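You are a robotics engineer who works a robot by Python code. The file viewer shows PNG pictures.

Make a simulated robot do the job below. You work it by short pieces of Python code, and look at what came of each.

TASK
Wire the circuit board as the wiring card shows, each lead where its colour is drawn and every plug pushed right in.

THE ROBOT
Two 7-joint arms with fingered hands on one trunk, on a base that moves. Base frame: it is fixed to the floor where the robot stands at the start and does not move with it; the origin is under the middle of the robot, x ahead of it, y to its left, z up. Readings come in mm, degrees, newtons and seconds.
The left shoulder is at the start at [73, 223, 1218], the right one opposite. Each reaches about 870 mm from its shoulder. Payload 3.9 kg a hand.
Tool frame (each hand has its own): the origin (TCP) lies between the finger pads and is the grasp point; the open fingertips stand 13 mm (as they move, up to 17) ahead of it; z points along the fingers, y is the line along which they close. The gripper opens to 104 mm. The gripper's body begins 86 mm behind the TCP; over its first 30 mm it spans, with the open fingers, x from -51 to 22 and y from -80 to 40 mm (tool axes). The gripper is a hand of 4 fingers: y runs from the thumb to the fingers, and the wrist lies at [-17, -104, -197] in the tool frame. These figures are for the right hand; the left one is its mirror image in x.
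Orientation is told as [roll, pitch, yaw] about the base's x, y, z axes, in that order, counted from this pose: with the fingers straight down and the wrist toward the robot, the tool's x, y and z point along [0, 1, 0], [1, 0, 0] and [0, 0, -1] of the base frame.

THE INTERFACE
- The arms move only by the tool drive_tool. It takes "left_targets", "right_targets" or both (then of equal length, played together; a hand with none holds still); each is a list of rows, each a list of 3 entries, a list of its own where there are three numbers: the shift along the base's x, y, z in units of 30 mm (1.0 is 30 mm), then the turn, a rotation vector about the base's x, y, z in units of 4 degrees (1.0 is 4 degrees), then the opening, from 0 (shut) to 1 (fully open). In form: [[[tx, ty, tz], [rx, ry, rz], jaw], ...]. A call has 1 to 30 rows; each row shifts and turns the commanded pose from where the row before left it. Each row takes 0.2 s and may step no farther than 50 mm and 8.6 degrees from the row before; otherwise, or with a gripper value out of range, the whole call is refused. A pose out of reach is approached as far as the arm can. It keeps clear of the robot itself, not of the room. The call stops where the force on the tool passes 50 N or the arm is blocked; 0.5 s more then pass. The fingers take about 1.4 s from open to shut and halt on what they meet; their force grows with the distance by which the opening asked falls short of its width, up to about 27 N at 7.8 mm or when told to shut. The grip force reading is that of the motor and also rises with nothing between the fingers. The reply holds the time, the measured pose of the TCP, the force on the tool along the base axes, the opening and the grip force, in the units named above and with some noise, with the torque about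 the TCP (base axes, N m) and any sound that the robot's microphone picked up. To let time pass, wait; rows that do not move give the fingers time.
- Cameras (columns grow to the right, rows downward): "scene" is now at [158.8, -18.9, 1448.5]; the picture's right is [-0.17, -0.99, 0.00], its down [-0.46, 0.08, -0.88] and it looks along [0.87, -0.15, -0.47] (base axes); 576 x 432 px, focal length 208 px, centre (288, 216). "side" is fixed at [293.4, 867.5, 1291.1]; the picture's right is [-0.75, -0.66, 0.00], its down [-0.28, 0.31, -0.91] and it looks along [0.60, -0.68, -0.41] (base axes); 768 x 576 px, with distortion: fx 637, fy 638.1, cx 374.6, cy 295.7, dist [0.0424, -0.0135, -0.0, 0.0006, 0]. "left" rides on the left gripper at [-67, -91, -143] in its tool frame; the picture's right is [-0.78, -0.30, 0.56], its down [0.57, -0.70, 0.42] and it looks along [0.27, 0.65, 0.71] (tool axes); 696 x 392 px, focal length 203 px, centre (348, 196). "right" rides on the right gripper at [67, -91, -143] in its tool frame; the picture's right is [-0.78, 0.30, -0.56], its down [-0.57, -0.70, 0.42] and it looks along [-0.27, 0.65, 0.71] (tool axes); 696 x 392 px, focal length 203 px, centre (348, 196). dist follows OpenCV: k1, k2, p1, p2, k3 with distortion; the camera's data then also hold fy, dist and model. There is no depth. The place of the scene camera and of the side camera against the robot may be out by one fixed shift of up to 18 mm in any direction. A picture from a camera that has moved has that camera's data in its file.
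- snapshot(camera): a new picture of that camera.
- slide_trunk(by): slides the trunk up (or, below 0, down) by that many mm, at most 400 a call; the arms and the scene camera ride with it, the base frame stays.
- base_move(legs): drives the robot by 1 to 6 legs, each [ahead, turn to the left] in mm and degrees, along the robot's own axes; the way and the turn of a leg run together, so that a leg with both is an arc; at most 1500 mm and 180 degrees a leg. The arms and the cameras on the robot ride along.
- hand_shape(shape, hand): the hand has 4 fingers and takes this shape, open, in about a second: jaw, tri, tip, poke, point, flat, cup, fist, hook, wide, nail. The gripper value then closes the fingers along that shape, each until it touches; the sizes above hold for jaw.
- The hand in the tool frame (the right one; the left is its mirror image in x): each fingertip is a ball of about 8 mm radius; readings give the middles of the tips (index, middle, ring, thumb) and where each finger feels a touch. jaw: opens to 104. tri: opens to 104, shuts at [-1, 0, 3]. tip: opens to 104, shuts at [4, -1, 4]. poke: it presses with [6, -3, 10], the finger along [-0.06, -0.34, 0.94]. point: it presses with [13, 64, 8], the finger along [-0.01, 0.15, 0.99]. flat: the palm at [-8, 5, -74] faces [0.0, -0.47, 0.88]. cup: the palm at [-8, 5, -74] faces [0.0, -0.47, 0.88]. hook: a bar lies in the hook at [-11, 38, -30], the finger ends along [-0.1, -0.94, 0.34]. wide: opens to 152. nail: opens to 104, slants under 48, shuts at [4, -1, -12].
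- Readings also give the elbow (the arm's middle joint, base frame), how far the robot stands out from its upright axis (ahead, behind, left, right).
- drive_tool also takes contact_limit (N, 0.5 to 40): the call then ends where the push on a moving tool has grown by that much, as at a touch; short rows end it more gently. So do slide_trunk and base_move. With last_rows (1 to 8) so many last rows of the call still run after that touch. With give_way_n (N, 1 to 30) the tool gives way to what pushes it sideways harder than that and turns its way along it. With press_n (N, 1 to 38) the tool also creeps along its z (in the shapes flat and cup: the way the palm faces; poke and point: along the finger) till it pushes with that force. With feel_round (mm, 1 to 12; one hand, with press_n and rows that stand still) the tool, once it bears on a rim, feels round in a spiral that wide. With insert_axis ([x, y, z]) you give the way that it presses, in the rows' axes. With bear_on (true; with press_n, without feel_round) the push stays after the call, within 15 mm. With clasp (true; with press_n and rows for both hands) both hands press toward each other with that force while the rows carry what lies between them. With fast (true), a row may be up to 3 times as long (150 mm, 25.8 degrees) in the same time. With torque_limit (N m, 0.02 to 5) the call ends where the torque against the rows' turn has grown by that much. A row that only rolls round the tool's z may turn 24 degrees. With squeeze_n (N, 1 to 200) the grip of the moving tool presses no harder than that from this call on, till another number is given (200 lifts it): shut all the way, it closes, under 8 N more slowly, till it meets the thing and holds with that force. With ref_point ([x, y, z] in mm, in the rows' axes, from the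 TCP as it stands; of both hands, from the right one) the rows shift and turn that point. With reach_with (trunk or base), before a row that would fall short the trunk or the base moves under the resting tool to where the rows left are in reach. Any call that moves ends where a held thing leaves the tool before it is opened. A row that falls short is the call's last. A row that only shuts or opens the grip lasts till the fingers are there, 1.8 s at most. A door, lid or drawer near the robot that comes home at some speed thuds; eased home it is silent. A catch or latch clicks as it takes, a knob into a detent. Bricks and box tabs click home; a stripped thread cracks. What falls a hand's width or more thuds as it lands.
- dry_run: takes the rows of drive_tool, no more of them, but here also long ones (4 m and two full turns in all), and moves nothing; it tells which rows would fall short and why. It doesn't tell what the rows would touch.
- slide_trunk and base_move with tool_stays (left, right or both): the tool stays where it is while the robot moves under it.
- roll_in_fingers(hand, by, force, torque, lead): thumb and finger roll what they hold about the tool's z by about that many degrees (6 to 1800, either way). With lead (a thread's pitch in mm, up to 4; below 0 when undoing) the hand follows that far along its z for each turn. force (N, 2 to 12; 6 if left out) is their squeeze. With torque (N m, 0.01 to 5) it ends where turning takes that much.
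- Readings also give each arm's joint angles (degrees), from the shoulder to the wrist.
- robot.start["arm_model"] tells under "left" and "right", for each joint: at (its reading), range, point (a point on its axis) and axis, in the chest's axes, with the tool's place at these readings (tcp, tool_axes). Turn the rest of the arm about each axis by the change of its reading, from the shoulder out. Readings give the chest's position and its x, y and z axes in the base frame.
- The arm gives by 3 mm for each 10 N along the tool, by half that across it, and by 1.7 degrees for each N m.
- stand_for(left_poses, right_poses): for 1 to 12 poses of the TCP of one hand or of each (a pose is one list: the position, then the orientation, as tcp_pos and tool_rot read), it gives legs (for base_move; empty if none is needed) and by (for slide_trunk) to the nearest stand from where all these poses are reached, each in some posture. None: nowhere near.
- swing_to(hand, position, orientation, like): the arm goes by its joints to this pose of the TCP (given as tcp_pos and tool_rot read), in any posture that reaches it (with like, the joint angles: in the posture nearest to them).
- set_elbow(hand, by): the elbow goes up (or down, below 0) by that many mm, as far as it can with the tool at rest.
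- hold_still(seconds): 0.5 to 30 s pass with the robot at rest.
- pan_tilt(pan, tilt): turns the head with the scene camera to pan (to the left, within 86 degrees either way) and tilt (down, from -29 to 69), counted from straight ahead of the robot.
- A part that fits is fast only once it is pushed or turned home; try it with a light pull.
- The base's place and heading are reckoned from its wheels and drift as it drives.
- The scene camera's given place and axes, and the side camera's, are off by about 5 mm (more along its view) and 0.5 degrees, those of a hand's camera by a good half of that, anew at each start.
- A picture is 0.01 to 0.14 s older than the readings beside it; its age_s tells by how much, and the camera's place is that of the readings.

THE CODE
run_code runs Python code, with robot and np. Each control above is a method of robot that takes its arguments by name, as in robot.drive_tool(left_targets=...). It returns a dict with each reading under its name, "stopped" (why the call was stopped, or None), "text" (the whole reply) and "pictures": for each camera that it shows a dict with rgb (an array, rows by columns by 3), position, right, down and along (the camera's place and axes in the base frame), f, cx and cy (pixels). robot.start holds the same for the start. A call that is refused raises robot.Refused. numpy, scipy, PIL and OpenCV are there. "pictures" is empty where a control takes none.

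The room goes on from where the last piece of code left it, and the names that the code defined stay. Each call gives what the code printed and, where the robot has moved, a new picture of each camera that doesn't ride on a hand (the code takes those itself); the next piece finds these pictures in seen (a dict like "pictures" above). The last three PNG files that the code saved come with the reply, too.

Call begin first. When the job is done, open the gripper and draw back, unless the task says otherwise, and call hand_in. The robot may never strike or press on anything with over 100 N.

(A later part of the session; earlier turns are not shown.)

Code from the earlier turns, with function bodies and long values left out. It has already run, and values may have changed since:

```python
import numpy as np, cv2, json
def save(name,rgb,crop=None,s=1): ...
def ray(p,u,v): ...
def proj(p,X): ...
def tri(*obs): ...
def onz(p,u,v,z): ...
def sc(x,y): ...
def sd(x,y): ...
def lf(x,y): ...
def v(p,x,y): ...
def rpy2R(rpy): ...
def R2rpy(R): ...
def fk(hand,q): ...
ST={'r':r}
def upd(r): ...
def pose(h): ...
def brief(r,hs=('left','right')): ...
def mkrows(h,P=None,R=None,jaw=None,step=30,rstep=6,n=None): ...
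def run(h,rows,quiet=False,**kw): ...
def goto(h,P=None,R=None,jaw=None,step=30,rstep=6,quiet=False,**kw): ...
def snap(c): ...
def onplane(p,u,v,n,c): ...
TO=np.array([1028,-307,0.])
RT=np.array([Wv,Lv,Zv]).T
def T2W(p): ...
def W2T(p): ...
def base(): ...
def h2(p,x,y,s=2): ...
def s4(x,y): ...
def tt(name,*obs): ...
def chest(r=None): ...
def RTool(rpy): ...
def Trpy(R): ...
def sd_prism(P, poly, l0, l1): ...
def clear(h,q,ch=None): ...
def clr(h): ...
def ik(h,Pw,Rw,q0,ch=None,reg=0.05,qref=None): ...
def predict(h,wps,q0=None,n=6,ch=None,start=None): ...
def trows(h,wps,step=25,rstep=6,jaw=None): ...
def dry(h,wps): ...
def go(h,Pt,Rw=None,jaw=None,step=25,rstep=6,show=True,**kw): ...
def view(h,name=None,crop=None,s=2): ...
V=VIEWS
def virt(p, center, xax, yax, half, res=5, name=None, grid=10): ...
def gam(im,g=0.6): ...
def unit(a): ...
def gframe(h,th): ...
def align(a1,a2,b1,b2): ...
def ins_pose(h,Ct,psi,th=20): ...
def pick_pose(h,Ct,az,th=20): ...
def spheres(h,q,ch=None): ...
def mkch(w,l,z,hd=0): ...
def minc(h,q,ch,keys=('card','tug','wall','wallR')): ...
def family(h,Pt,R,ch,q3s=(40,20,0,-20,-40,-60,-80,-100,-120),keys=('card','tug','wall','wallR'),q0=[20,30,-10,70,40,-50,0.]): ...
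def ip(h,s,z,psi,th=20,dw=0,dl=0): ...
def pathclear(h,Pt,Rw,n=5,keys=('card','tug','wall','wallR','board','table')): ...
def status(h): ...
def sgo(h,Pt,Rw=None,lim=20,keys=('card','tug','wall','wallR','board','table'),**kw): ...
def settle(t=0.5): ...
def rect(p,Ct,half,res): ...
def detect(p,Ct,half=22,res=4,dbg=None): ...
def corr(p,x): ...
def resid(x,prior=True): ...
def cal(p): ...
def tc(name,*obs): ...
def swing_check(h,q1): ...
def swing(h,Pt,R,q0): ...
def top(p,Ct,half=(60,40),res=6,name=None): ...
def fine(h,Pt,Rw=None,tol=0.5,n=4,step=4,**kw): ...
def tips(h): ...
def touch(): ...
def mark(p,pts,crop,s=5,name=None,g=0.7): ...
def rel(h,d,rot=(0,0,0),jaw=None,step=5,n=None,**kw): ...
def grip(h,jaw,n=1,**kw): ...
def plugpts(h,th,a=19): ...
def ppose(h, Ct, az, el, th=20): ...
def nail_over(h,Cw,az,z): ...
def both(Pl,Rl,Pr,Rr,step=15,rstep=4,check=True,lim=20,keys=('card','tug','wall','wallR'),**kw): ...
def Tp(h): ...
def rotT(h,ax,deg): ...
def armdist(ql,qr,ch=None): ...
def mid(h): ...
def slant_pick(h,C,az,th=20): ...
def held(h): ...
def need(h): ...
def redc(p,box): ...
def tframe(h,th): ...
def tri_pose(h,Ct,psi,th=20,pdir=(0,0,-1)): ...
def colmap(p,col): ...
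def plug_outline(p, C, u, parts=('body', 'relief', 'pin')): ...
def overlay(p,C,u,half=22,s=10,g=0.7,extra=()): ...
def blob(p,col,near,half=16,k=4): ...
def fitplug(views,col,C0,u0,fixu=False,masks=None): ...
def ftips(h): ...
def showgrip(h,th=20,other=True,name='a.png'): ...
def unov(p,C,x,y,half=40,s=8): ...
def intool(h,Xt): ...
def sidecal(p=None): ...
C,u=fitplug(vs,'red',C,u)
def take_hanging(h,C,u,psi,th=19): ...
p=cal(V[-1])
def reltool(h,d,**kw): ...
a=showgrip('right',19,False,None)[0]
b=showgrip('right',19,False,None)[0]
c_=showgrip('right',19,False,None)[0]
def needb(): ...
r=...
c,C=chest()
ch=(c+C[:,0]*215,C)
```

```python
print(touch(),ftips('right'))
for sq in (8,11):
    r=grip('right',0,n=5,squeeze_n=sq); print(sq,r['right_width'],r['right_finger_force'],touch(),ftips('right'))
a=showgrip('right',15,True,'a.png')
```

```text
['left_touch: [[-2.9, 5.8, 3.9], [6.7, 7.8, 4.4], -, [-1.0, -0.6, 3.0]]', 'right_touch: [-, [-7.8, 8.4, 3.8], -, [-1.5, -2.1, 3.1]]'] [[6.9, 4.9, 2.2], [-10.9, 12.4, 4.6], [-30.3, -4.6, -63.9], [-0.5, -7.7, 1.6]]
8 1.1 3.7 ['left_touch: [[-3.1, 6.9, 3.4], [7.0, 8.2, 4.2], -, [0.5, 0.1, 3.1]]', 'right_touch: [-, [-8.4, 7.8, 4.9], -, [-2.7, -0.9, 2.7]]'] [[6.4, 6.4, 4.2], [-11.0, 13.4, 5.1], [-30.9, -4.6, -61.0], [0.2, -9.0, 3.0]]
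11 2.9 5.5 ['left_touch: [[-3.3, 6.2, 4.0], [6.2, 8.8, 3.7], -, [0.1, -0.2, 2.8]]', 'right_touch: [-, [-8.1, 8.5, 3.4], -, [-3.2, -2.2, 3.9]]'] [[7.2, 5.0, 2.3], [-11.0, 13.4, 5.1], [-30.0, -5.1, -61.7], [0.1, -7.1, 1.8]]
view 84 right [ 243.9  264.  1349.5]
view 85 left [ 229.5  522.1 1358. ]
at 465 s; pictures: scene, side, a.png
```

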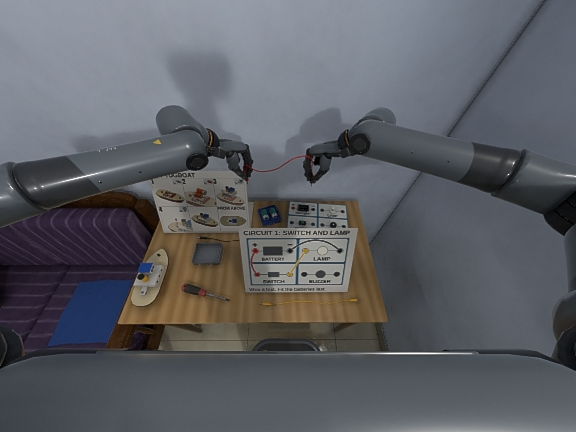

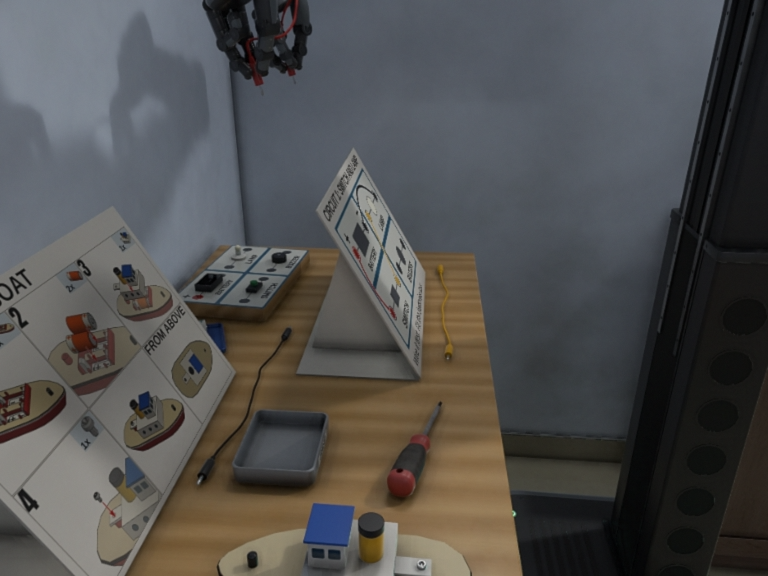

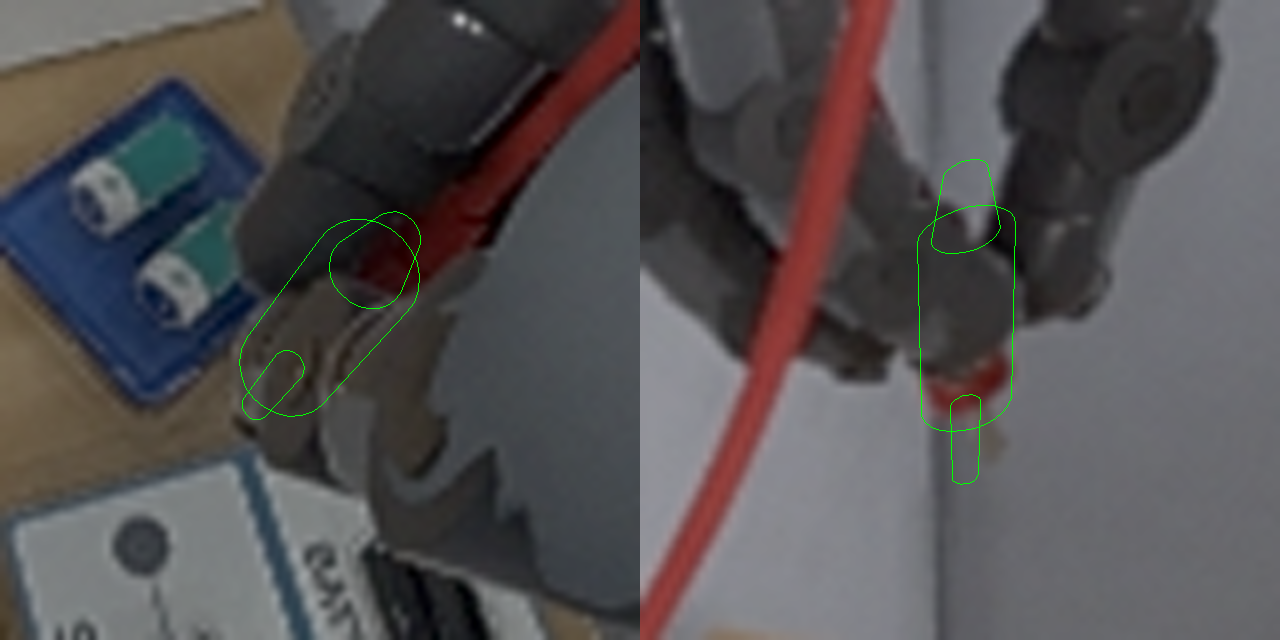

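```python
r=both(Tp('left')+[-110,-10,0],None,Tp('right')+[-110,10,0],None,step=10); need('left')
c,C=chest(); ch=(c+C[:,0]*215,C)
cl=[minc(h,ST['r'][h+'_joint angles'],ch) for h in ('left','right')]; print(cl)
if min(x[0] for x in cl)>50:
    r=upd(robot.base_move(legs=[[213,0]])); print(r['stopped']); base(); status('left'); status('right'); print(touch())
    settle(); view('left','a.png'); view('right','b.png')
```

```text
left T [ 218.7  503.  1204.5] [-10.2   0.1 -30.1] clear (197, 'card', 'thumb') q [ 41  80 -60 137  51 -44  51] F [-0.6 -0.5  0.3] w 1.3 g 12.8
right T [ 219.4  317.2 1192.7] [14.9 -0.1 44.8] clear (109, 'wallR', 'upper') q [ 51  72 -68 129  69 -40  30] F [1.  0.5 0.7] w 2.9 g 5.0
[(117, 'wall', 'ring'), (91, 'wall', 'housing')]
None
base w,l,head [-42.3 387.3] -0.5 out [554.0, 241.0, 554.0, 530.0] chest [770.7, -15.0, 1476.1]
left T [ 438.9  503.  1202.3] [-10.3   0.5 -30.1] clear (111, 'wall', 'ring') q [ 41  80 -60 137  51 -45  50] F [-0.1  0.2  0.4] w 1.3 g 13.1
right T [ 440.2  319.5 1188.5] [15.3  0.4 44.9] clear (85, 'wall', 'housing') q [ 51  72 -68 129  69 -40  30] F [-0.   0.6  0.1] w 2.9 g 4.8
['left_touch: [[-3.8, 6.4, 4.3], [7.7, 7.7, 4.4], -, [-0.6, 0.0, 2.9]]', 'right_touch: [-, [-7.9, 8.3, 5.1], -, [-3.2, -2.3, 3.2]]']
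view 86 left [ 336.1  511.9 1355.9]
view 87 right [ 346.7  275.1 1347.6]
at 470 s; pictures: scene, side, a.png, b.png
```

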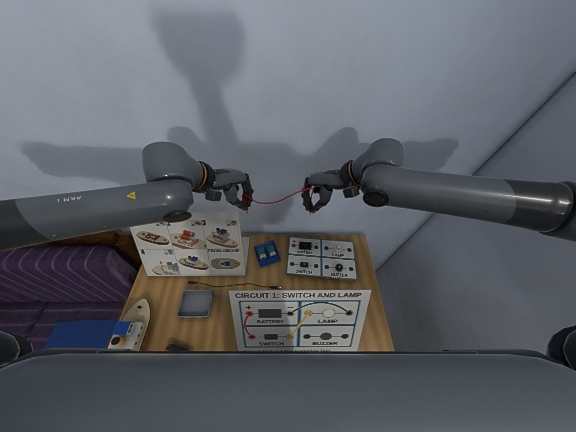

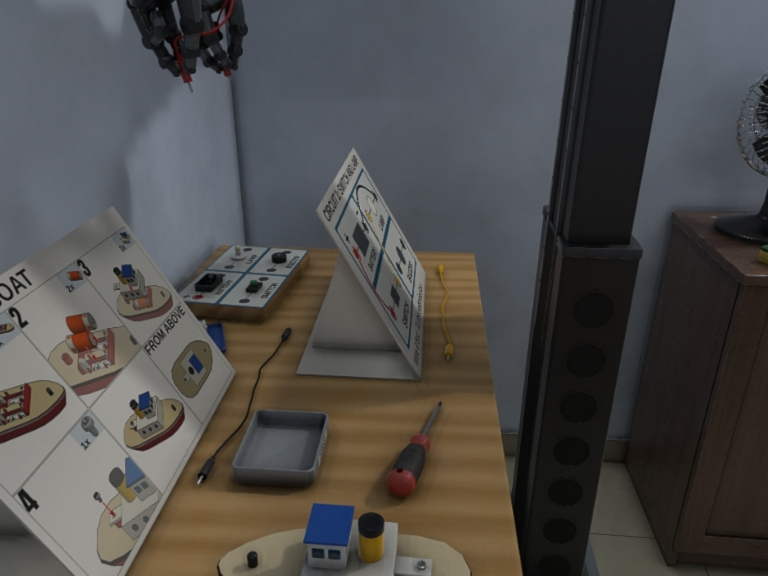

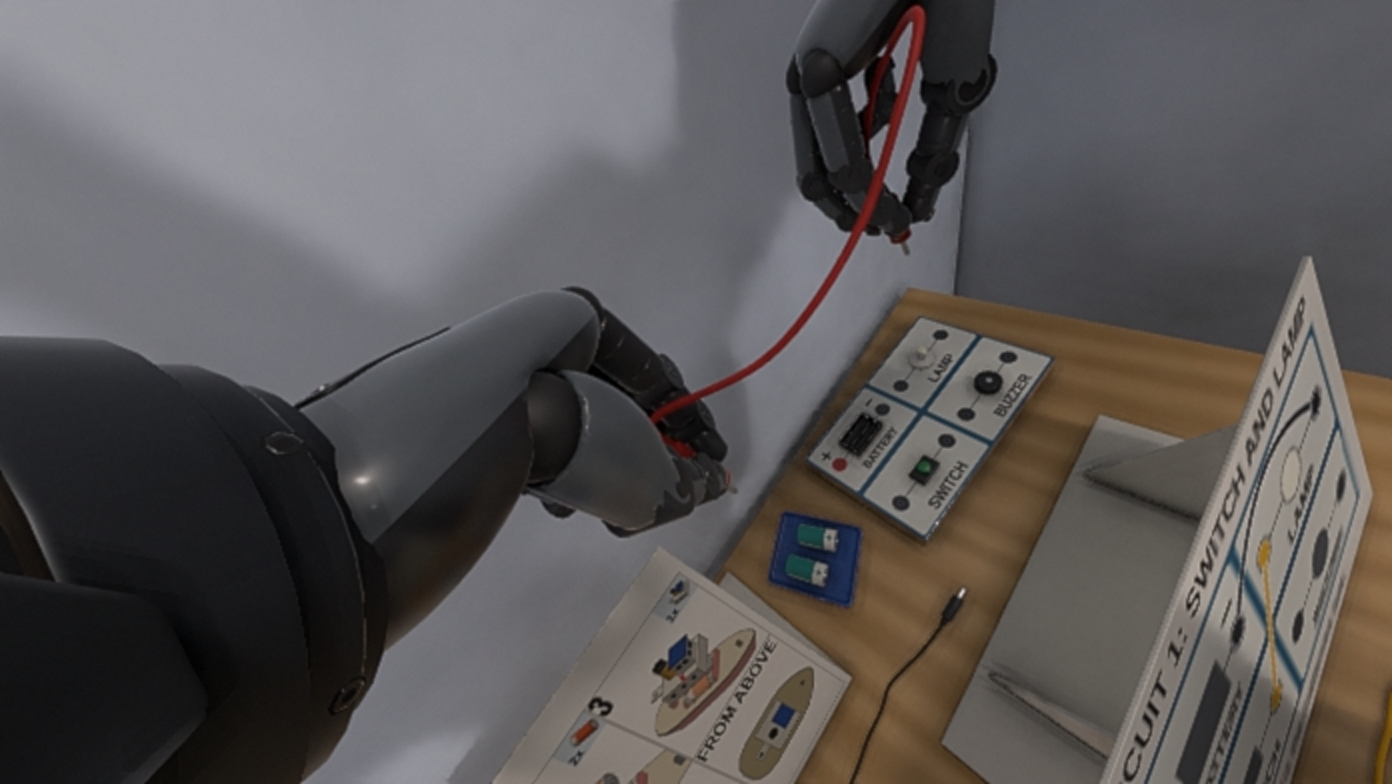

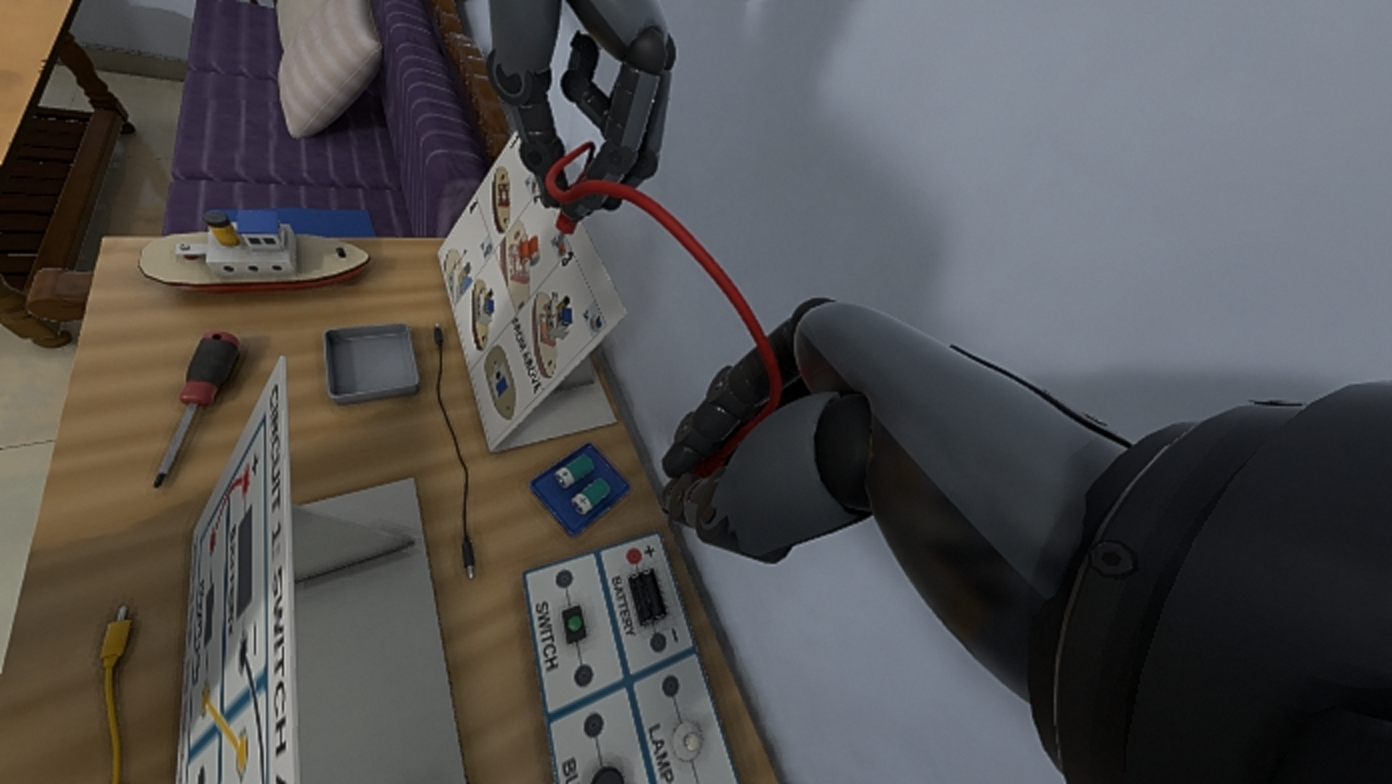

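```python
r=upd(robot.slide_trunk(by=-70,tool_stays='both')); base(); status('left'); status('right')
r=both(*tri_pose('left',[440,470,1230],-30,10),*tri_pose('right',[430,330,1080],35,18),step=10)
r=both(*tri_pose('left',[440,440,1250],-30,10),*tri_pose('right',[430,375,990],35,18),step=10); need('left'); print(touch(),armdist(r['left_joint angles'],r['right_joint angles']))
r=grip('right',0.38); 
sgo('right',*tri_pose('right',[470,300,975],30,19),step=8); settle(4); view('right','a.png'); view('left','b.png')
```

```text
base w,l,head [-42.6 387.3] -0.5 out [546.0, 242.0, 558.0, 534.0] chest [764.9, -19.7, 1409.3]
left T [ 430.6  503.7 1205.2] [-10.1   0.1 -30.1] clear (117, 'wall', 'ring') q [ 49  86 -55 141  65 -48  49] F [-0.5 -0.  -1.2] w 1.2 g 12.5
right T [ 432.   317.8 1194.1] [14.9  0.  44.9] clear (92, 'wall', 'housing') q [ 58  77 -62 133  80 -44  30] F [ 0.5 -0.5  1. ] w 3.0 g 5.4
left T [ 441.7  469.9 1233.7] [-10.1   0.1 -30.1] clear (107, 'wall', 'ring') q [ 54  79 -54 139  67 -55  52] F [ 0.4 -0.1 -0.8] w 1.2 g 13.1
right T [ 431.4  328.8 1081.2] [17.9 -0.1 35.3] clear (108, 'wall', 'housing') q [ 43  68 -69 127  51 -38  47] F [-1.1 -0.5 -0.7] w 2.5 g 4.4
left T [ 437.4  441.  1253.3] [-10.1   0.1 -30.1] clear (110, 'wall', 'ring') q [ 59  74 -54 138  67 -60  56] F [-0.2  0.4  0.3] w 1.2 g 12.4
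right T [426.6 374.3 993.8] [17.8  0.1 34.8] clear (113, 'wall', 'housing') q [ 36  52 -72 114  36 -37  50] F [-0.1  0.1 -0.4] w 2.5 g 5.7
['left_touch: [[-3.8, 6.3, 4.2], [7.2, 8.2, 3.4], -, [0.8, 1.2, 2.2]]', 'right_touch: [-, [-7.5, 8.6, 3.8], -, [-2.5, -1.1, 3.6]]'] (153, 'index', 'housing')
right T [469.8 297.6 978.6] [19.  -0.1 29.9] clear (73, 'wall', 'ring') q [ 38  60 -72 108  46 -28  45] F [-0.1 -0.2  1.4] w 39.8 g 0.1
view 88 right [ 383.9  268.3 1135.6]
view 89 left [ 338.5  451.  1407. ]
at 486 s; pictures: scene, side, a.png, b.png
```

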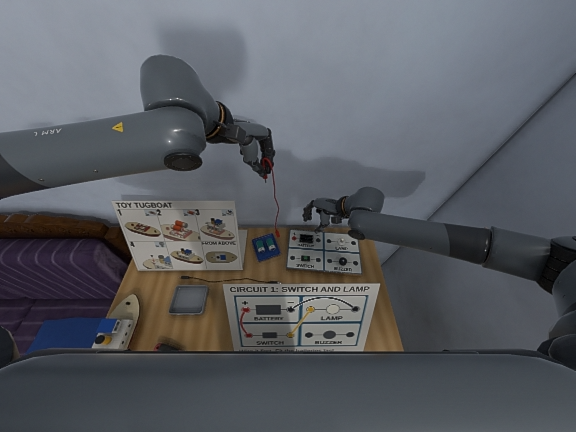

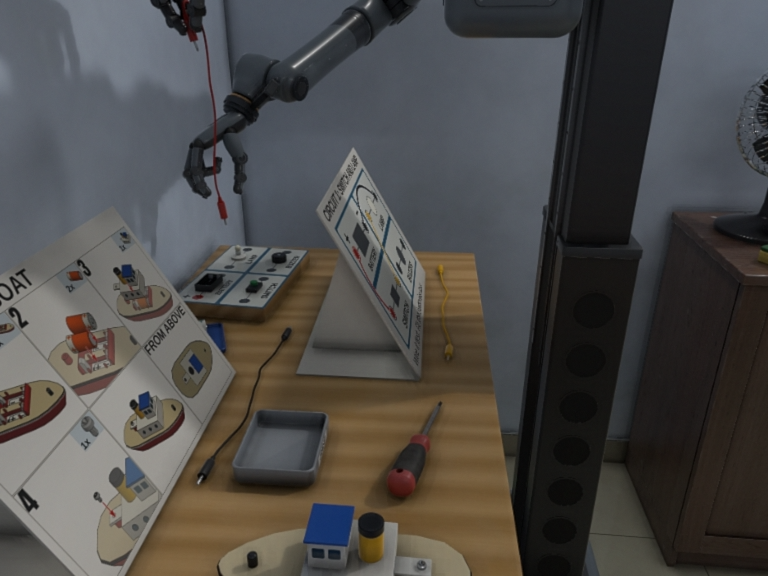

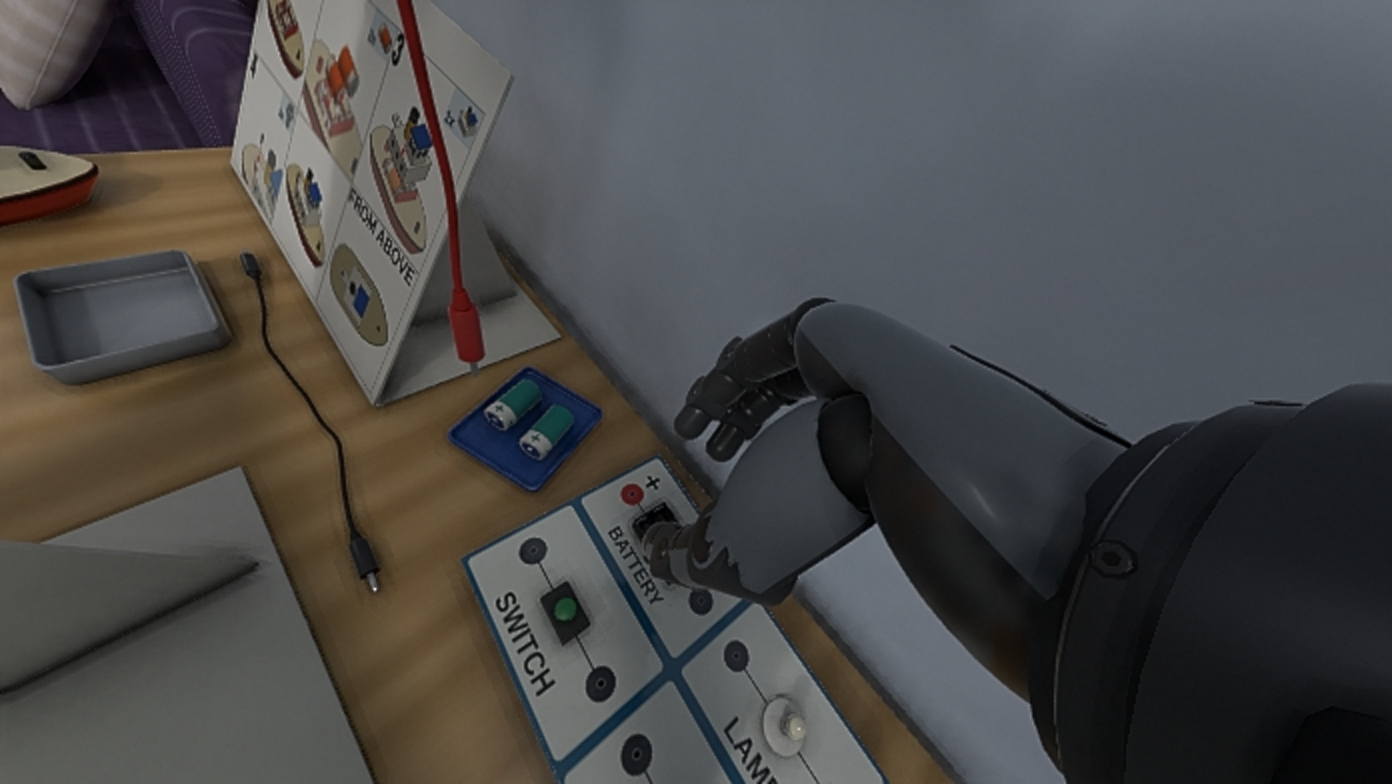

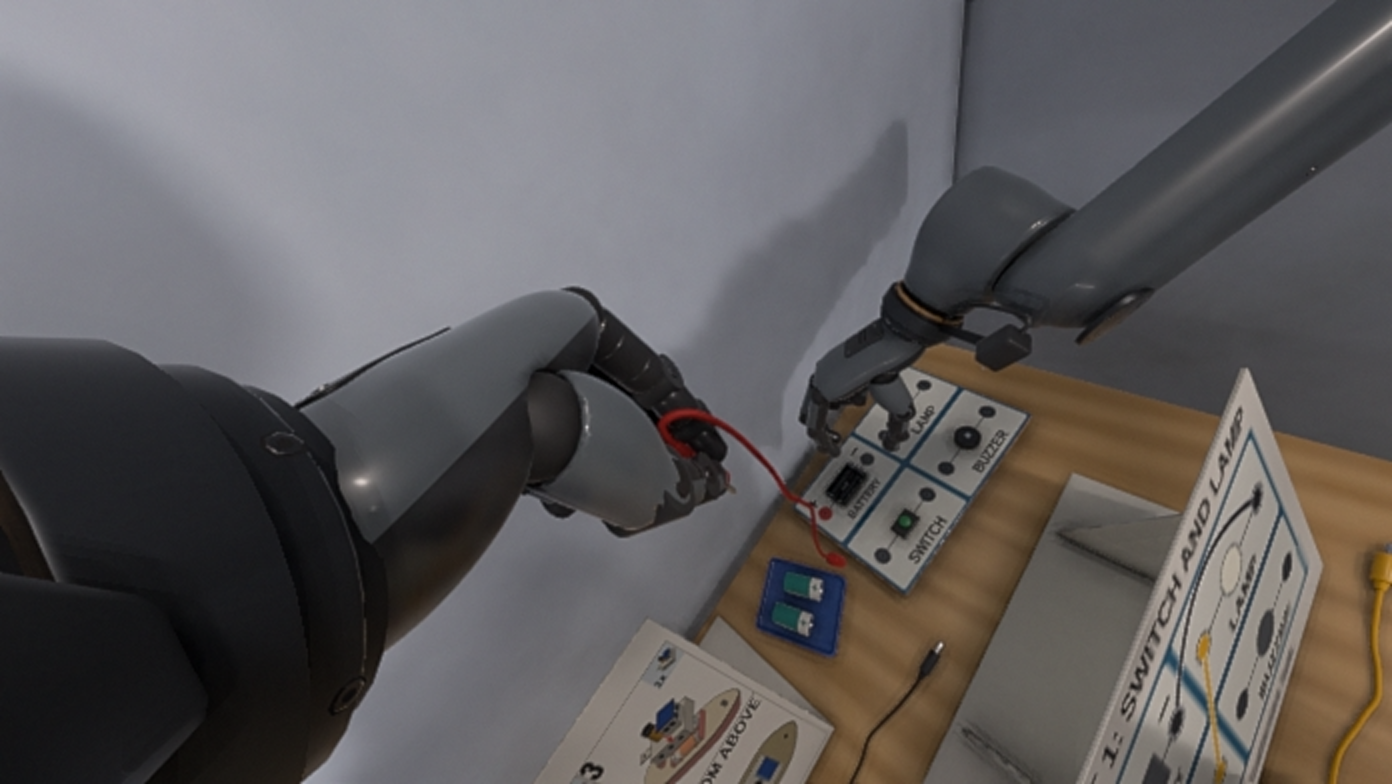

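```python
def tframe(h,th):
    m=np.array([1 if h=='right' else -1,1,1.]); t=np.radians(th)
    return np.array([0.6,1.5,3.7])*m,np.array([0,1.,0]),np.array([-np.sin(t),0,np.cos(t)])*m
C0=tt('c',h2(cal(V[88]),467,333),h2(cal(V[89]),836,559))
sgo('right',*tri_pose('right',C0+[25,-50,4],30)); settle(); view('right')
vs=[cal(V[i]) for i in (88,89,len(V)-1)]
C,u=fitplug(vs,'red',C0,[-0.1,0,-1]); C,u=fitplug(vs,'red',C,u); print(C,u)
b=np.hstack([overlay(p,C,u,30,7,extra=[C-u*t for t in (40,60,80,100)]) for p in vs]); save('b.png',b)
a=take_hanging('right',C,u,30); save('a.png',a)
def grasp_err(h,col,th=19):
    # offset of the seen plug from the ideal place, in tool x,y (assuming its height is right)
    p=cal(V[-1]); P_,R_=pose(h); c,n,pp=tframe(h,th); Ct=W2T(P_+R_@(c+4*pp)); uv=proj(p,T2W(Ct)); b=blob(V[-1],col,uv,half=22,k=8)
    J=np.array([proj(p,T2W(Ct)+R_[:,i])-uv for i in (0,1)]).T; return np.linalg.solve(J,b-uv).round(2)
print(grasp_err('right','red'))
```

```text
c [430.7 416.4 978.9] [0.1, 0.1]
right T [457.8 366.  987.7] [20.3 -0.2 30. ] clear (86, 'wall', 'ring') q [ 37  51 -72 109  38 -34  53] F [ 0.3 -1.4  0.7] w 39.8 g 0.1
view 90 right [ 372.6  331.5 1143.9]
[431.2  417.31 978.1 ] [-0.039 -0.087 -0.995]
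right T [451.6 377.3 984.7] [15.5  4.7 29.6] clear (90, 'wall', 'ring') q [ 40  48 -73 109  37 -43  55] F [1.4 0.1 1.1] w 39.8 g 0.1
right T [431.5 416.2 985.9] [16.   4.4 29.6] clear (110, 'wall', 'housing') q [ 39  42 -74 109  31 -47  59] F [-0.2  0.2  0.1] w 39.8 g 0.1
view 91 right [ 351.7  399.  1147.4]
[-0.66 -0.79]
at 491 s; pictures: scene, side, b.png, a.png
```

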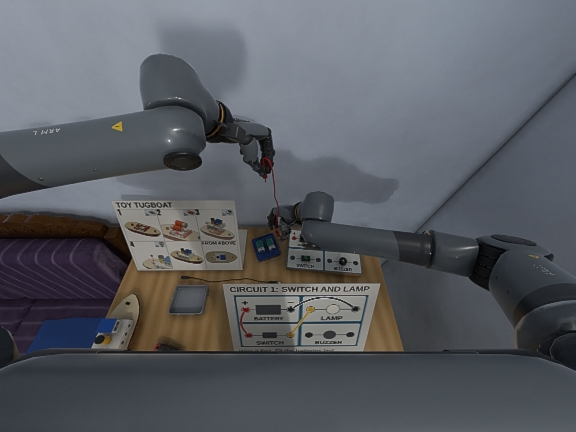

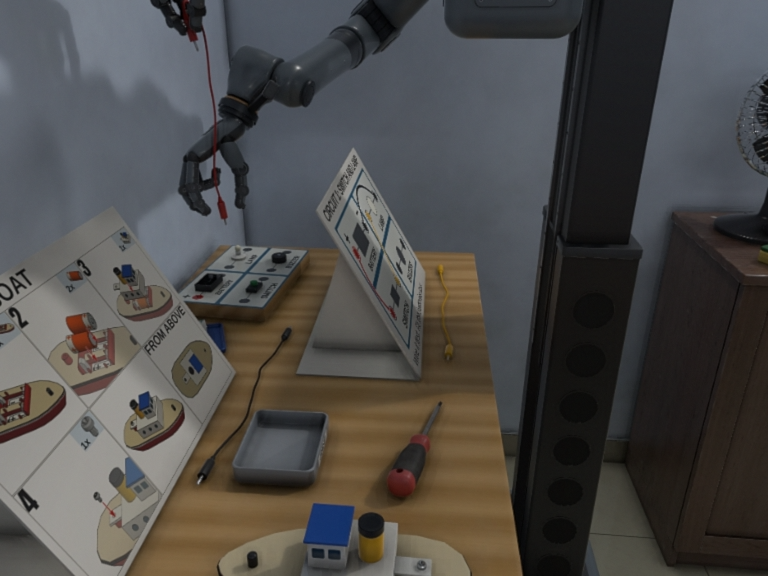

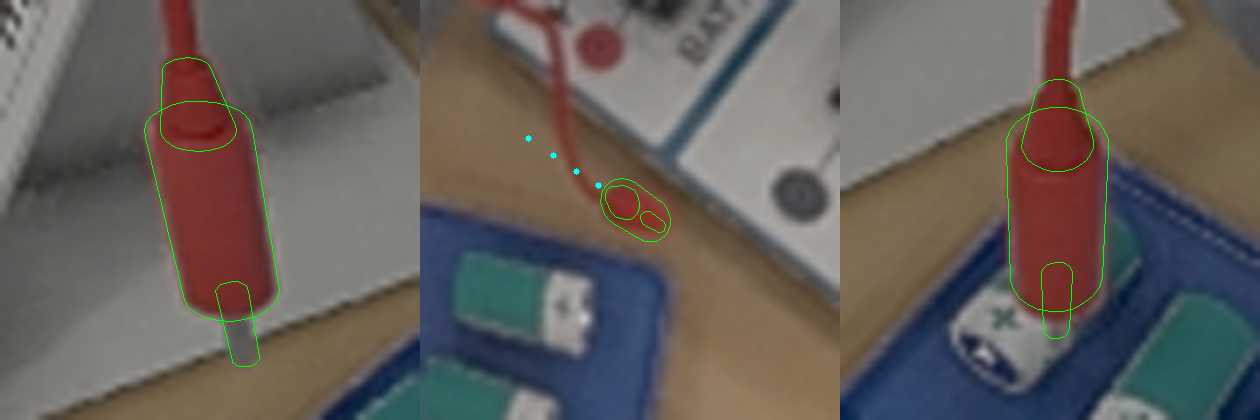

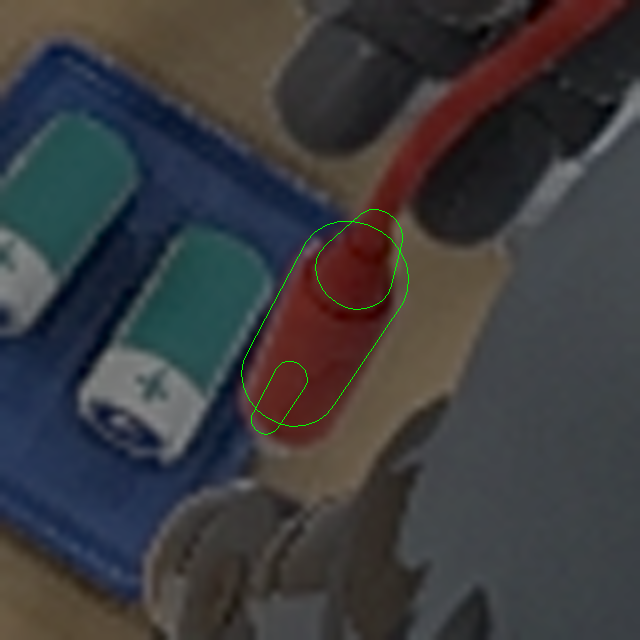

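```python
r=reltool('right',[-0.8,-0.3,0.8],n=2); settle(); a=showgrip('right',19,False,None)[0]; print(grasp_err('right','red'))
r=grip('right',0,squeeze_n=6); print(r['right_finger_force'],touch()[-1],ftips('right')); b=showgrip('right',19,False,None)[0]
for sq in (9,12):
    r=grip('right',0,n=4,squeeze_n=sq); print(sq,r['right_width'],r['right_finger_force'],touch()[-1],ftips('right'))
r=settle(3); print(r['right_finger_force'],touch()[-1],ftips('right'))
c_=showgrip('right',19,False,None)[0]; save('a.png',np.hstack([a,b,c_]))
```

```text
view 92 right [ 353.5  398.7 1146.4]
[-1.07 -1.39]
4.1 right_touch: [[3.9, 5.4, 3.3], [-5.8, 2.2, 6.1], -, [-1.4, -5.4, 2.5]] [[8.2, 9.3, 4.0], [-11.1, 5.7, 3.7], [-29.7, -6.4, -55.7], [-0.3, -12.2, 3.2]]
view 93 right [ 353.6  398.7 1146.4]
9 2.4 6.2 right_touch: [[3.9, 5.2, 2.6], [-5.5, 0.9, 6.1], -, [0.1, -4.8, 3.1]] [[8.1, 9.6, 3.5], [-11.2, 3.4, 3.3], [-29.7, -6.7, -62.6], [-0.6, -11.6, 3.4]]
12 1.5 8.2 right_touch: [[4.0, 4.8, 2.4], [-5.2, 1.9, 3.9], -, [-0.2, -3.9, 2.7]] [[8.1, 10.4, 3.7], [-10.9, 1.4, 3.0], [-29.5, -5.2, -63.3], [-0.4, -10.1, 2.3]]
8.8 right_touch: [[4.2, 7.4, 2.4], [-5.5, 3.0, 3.8], -, [-0.1, -3.6, 2.9]] [[8.1, 10.4, 3.7], [-11.6, 1.5, 3.6], [-29.5, -5.2, -63.3], [-0.4, -10.1, 2.3]]
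view 94 right [ 353.6  398.7 1146.4]
at 499 s; pictures: scene, side, a.png
```

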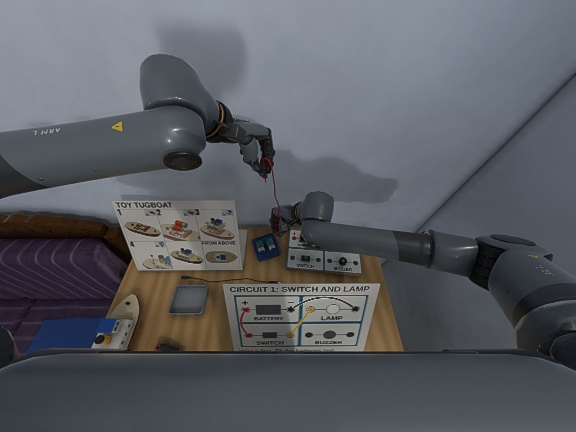

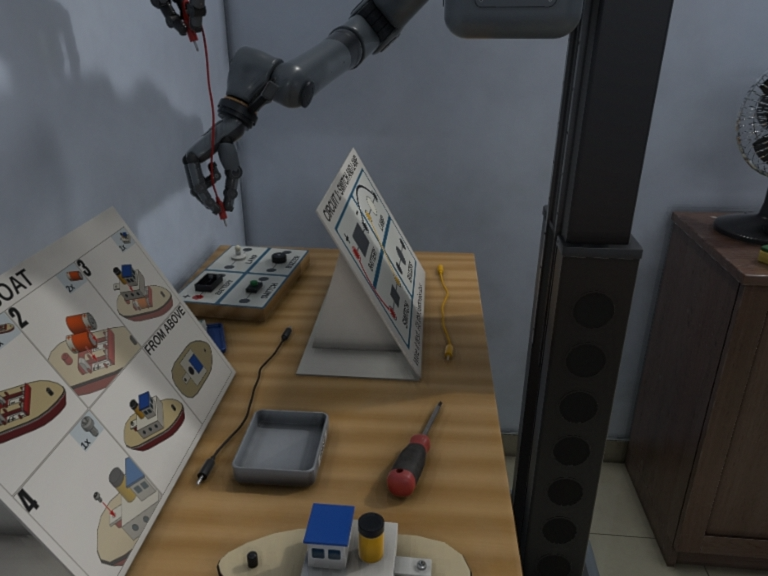

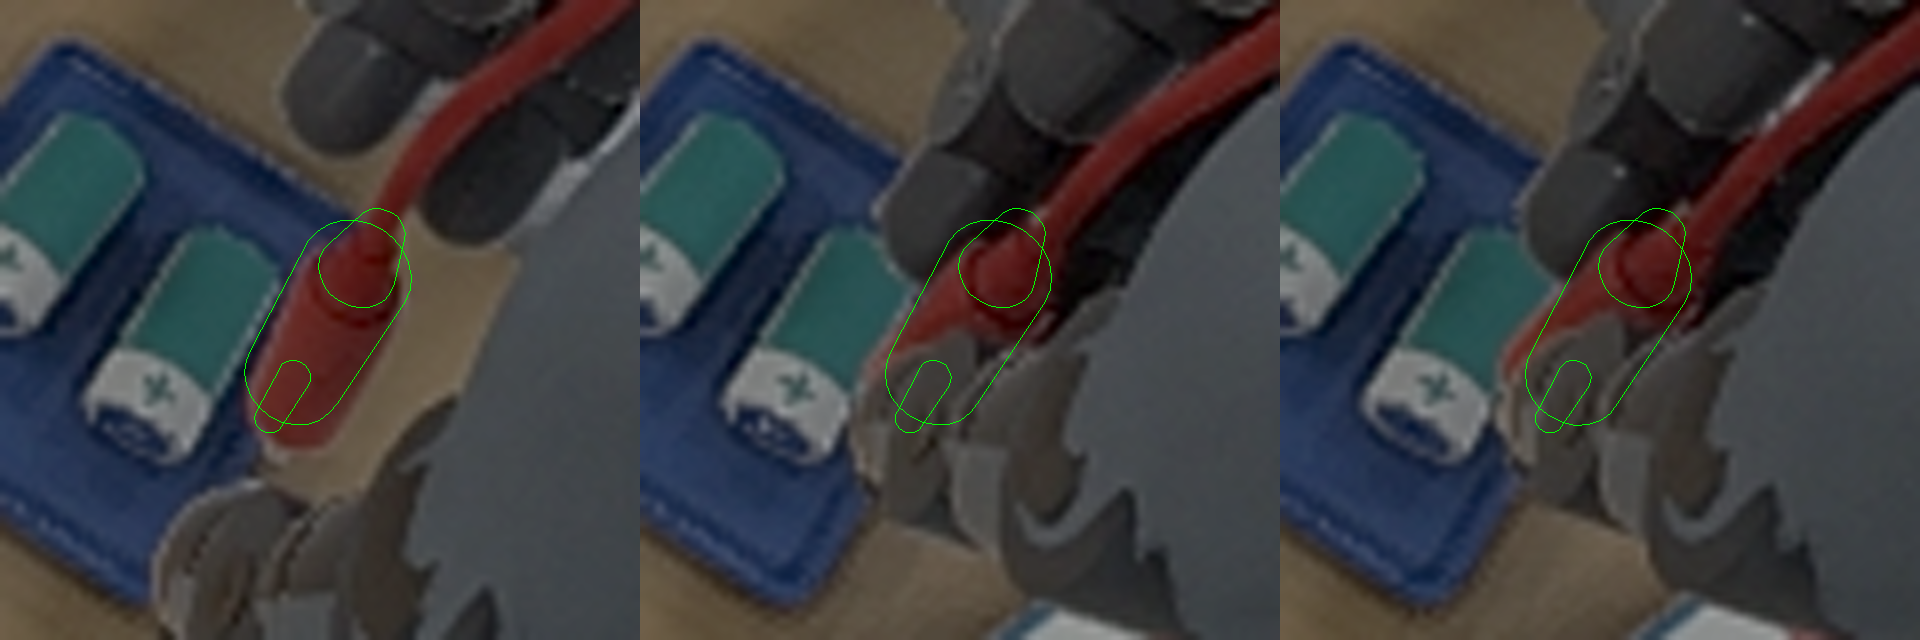

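```python
r=grip('right',0,n=1,squeeze_n=10)
r=both(*tri_pose('left',[440,500,1140],-30,10),*tri_pose('right',[430,370,1050],35,15),step=10); needb()
r=both(*tri_pose('left',[440,480,1050],-35,10),*tri_pose('right',[420,335,1110],35,15),step=10); needb(); print(touch(),armdist(r['left_joint angles'],r['right_joint angles']))
MV={'left':[],'right':[]}
def mview(h):
    o='left' if h=='right' else 'right'; settle(); p=cal(view(o)); P,R=pose(h); MV[h].append((p,P,R)); return p
def mshow(h,tip,cen,name='a.png',half=24,s=10,idx=None):
    ims=[]
    for p,P,R in (MV[h] if idx is None else [MV[h][i] for i in idx]):
        u=unit(np.array(tip)-cen); C=np.array(tip)-27.5*u; Ct=RT.T@(P+R@C-TO); T_=RT.T@(P+R@(np.array(tip)-10*u)-TO)
        c=proj(p,T2W(T_)); x0=int(round(c[0]))-half; y0=int(round(c[1]))-half
        pad=np.pad(p['rgb'],((80,80),(80,80),(0,0))); im=cv2.resize(gam(pad[y0+80:y0+80+2*half,x0+80:x0+80+2*half],0.7),None,fx=s,fy=s,interpolation=cv2.INTER_CUBIC)
        for hl in plug_outline(p,Ct,RT.T@R@u,('body','pin')):
            pts=np.round((hl-[x0,y0]+.5)*s).astype(np.int32); cv2.polylines(im,[pts],True,(0,255,0),1)
        p['crop']=(x0,y0,s,half); ims.append(im)
    save(name,np.hstack(ims))
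mview('right'); save('b.png',V[-1]['rgb'],None,2)
for psi,dw in ((0,0),(70,-10)):
    sgo('right',*tri_pose('right',[420+dw,335,1110],psi,15),step=10,rstep=4); needb(); print(armdist(ST['r']['left_joint angles'],ST['r']['right_joint angles'])); mview('right')
mshow('right',[-5,-2,37],[0.8,1.5,3.3]); print(touch())
```

```text
left T [ 440.4  501.5 1142.5] [-10.   -0.2 -29.8] clear (110, 'wall', 'ring') q [ 42  80 -59 136  52 -45  50] F [-0.  -0.4  0.5] w 1.2 g 13.3
right T [ 428.1  366.8 1055.9] [14.9  0.2 35.1] clear (115, 'wall', 'ring') q [ 42  58 -70 123  40 -44  52] F [-0.  -0.2  0.3] w 0.0 g 7.7
left T [ 440.1  482.9 1052.1] [ -9.8   0.  -34.7] clear (84, 'tug', 'ring') q [ 37  69 -67 126  42 -40  46] F [ 0.2 -0.2  0.1] w 1.2 g 12.7
right T [ 420.1  333.6 1111.4] [14.9  0.2 35.1] clear (111, 'wallR', 'upper') q [ 44  69 -66 133  49 -44  50] F [-0.6  0.2 -0.7] w 0.0 g 6.4
['left_touch: [[-3.8, 5.8, 3.3], [8.2, 7.8, 3.3], -, [0.6, 1.5, 2.8]]', 'right_touch: [[3.5, 6.5, 2.8], [-6.2, 1.3, 5.3], -, [-1.0, -3.6, 2.8]]'] (94, 'index', 'index')
view 95 left [ 341.5  500.1 1203.9]
right T [ 419.4  333.3 1112.8] [15.4 -0.3  0. ] clear (130, 'wallR', 'upper') q [ 34  59 -64 137  18 -71  91] F [ 0.4 -0.1  0. ] w 0.0 g 7.3
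(113, 'index', 'index')
view 96 left [ 341.5  500.1 1204. ]
right T [ 408.2  332.4 1113.9] [14.7  0.1 69.8] clear (68, 'wall', 'housing') q [ 57  67 -68 123  96 -46  -7] F [ 0.2 -0.3 -1. ] w 0.0 g 7.0
(91, 'index', 'index')
view 97 left [ 341.6  500.2 1204. ]
['left_touch: [[-3.3, 6.2, 3.9], [6.3, 7.7, 4.2], -, [-0.3, 0.8, 3.2]]', 'right_touch: [[3.8, 7.6, 3.9], [-6.4, 1.3, 3.6], -, [-1.0, -2.6, 2.9]]']
at 513 s; pictures: scene, side, b.png, a.png
```

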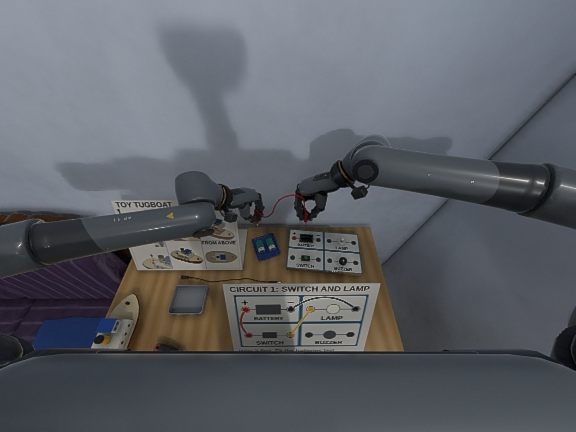

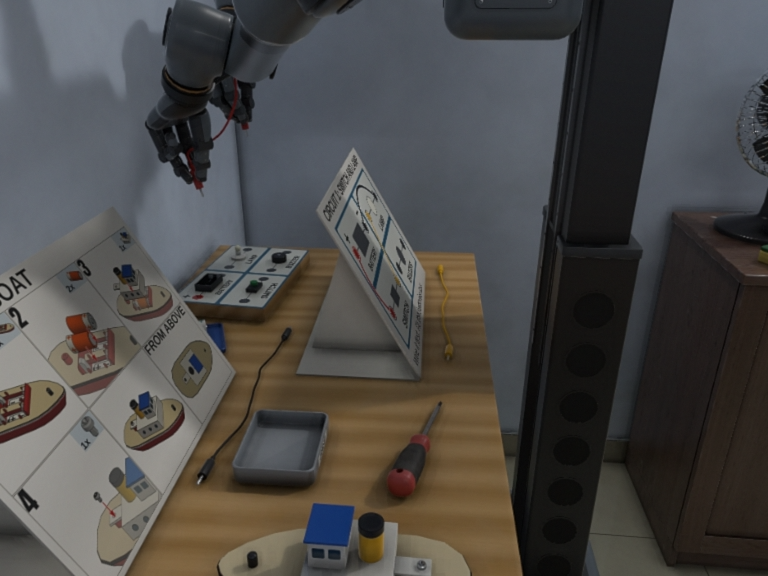

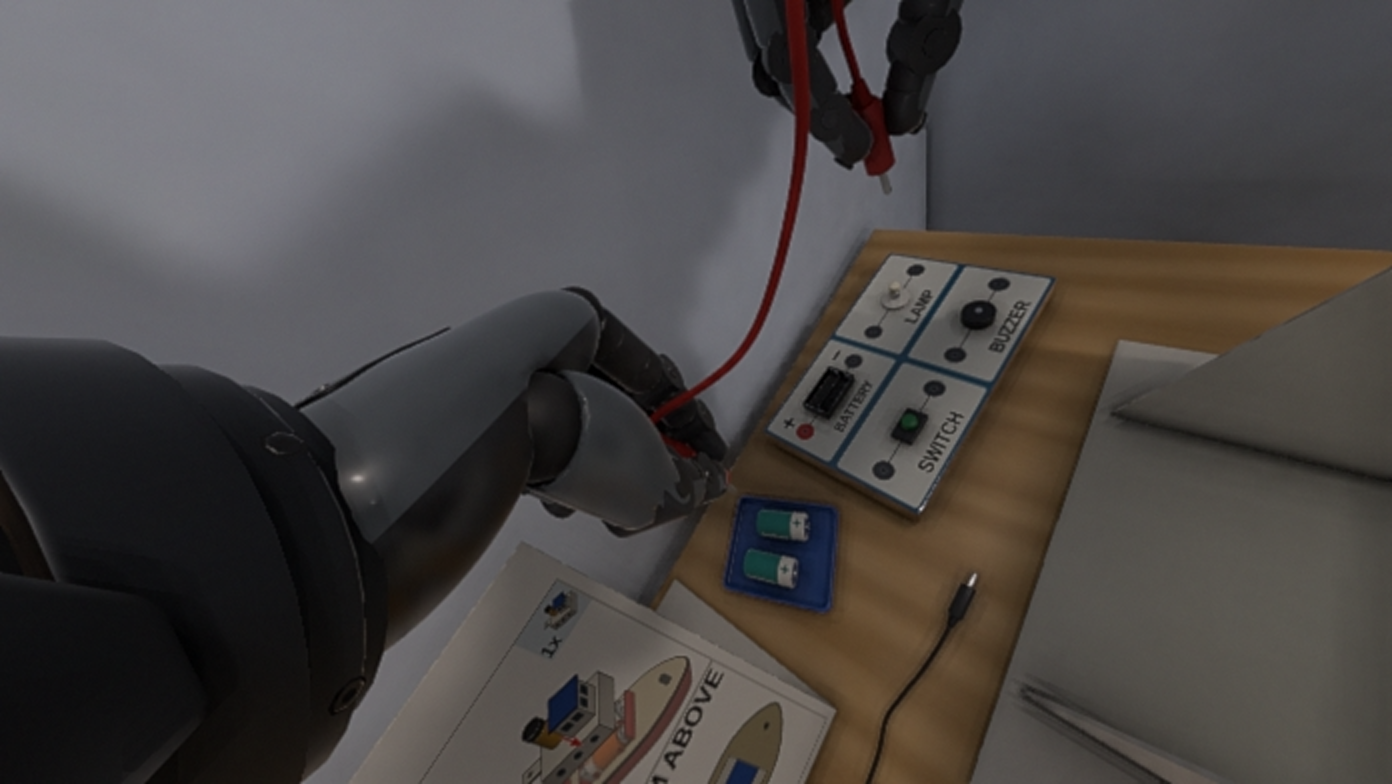

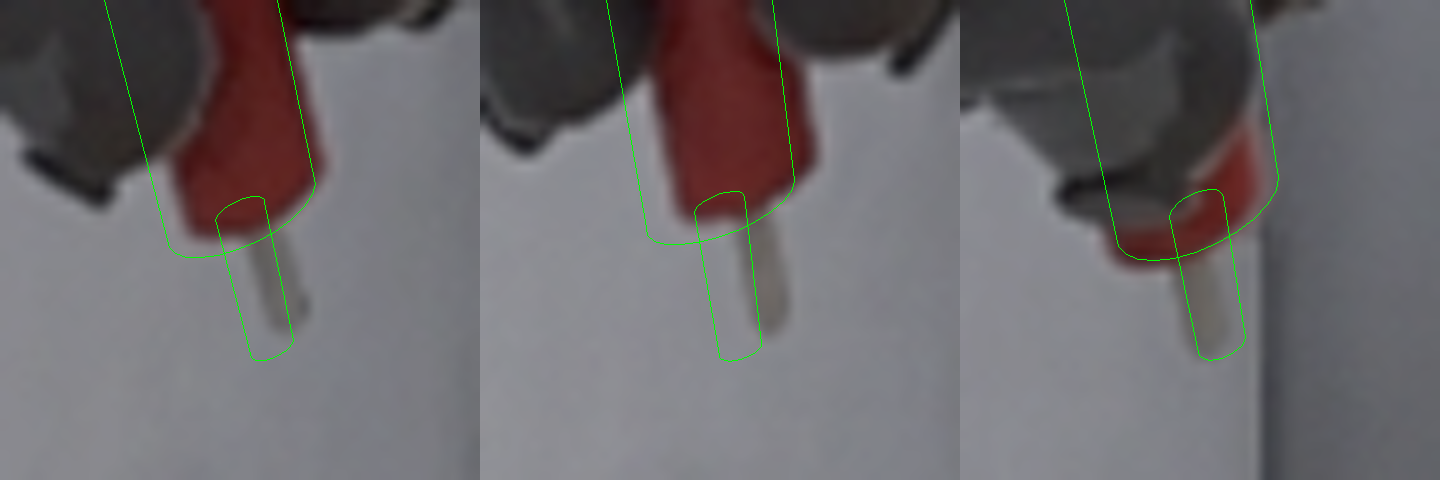

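```python
def mtri(h,clicks,idx=None):
    obs=[]
    for (p,P,R),ck in zip(MV[h] if idx is None else [MV[h][i] for i in idx],clicks):
        if ck is None: continue
        x0,y0,s,half=p['crop']; x=ck[0]%(2*half*s); q=dict(p); q['position']=R.T@(p['position']-P)
        for k in ('right','down','along'): q[k]=R.T@p[k]
        obs.append((q,x0+(x+.5)/s-.5,y0+(ck[1]+.5)/s-.5))
    X,e=tri(*obs); print(X,e); return X
tp=mtri('right',[(288,312),(768,315),(1206,338)]); fr=mtri('right',[(258,198),(748,187),(1187,225)])
print(unit(tp-fr),unit(tp-np.array([0.3,1.5,3.3])))
mshow('right',tp+2*unit(tp-fr),np.array([0.3,1.0,3.3]),half=40,s=6)
```

```text
[-7.7 -3.5 36. ] [0.8, 0.8, 1.2]
[-5.4 -2.1 24.5] [0.7, 1.0, 1.5]
[-0.19473353 -0.11853345  0.97366764] [-0.23506141 -0.14691338  0.96081351]
at 513 s; pictures: a.png
```

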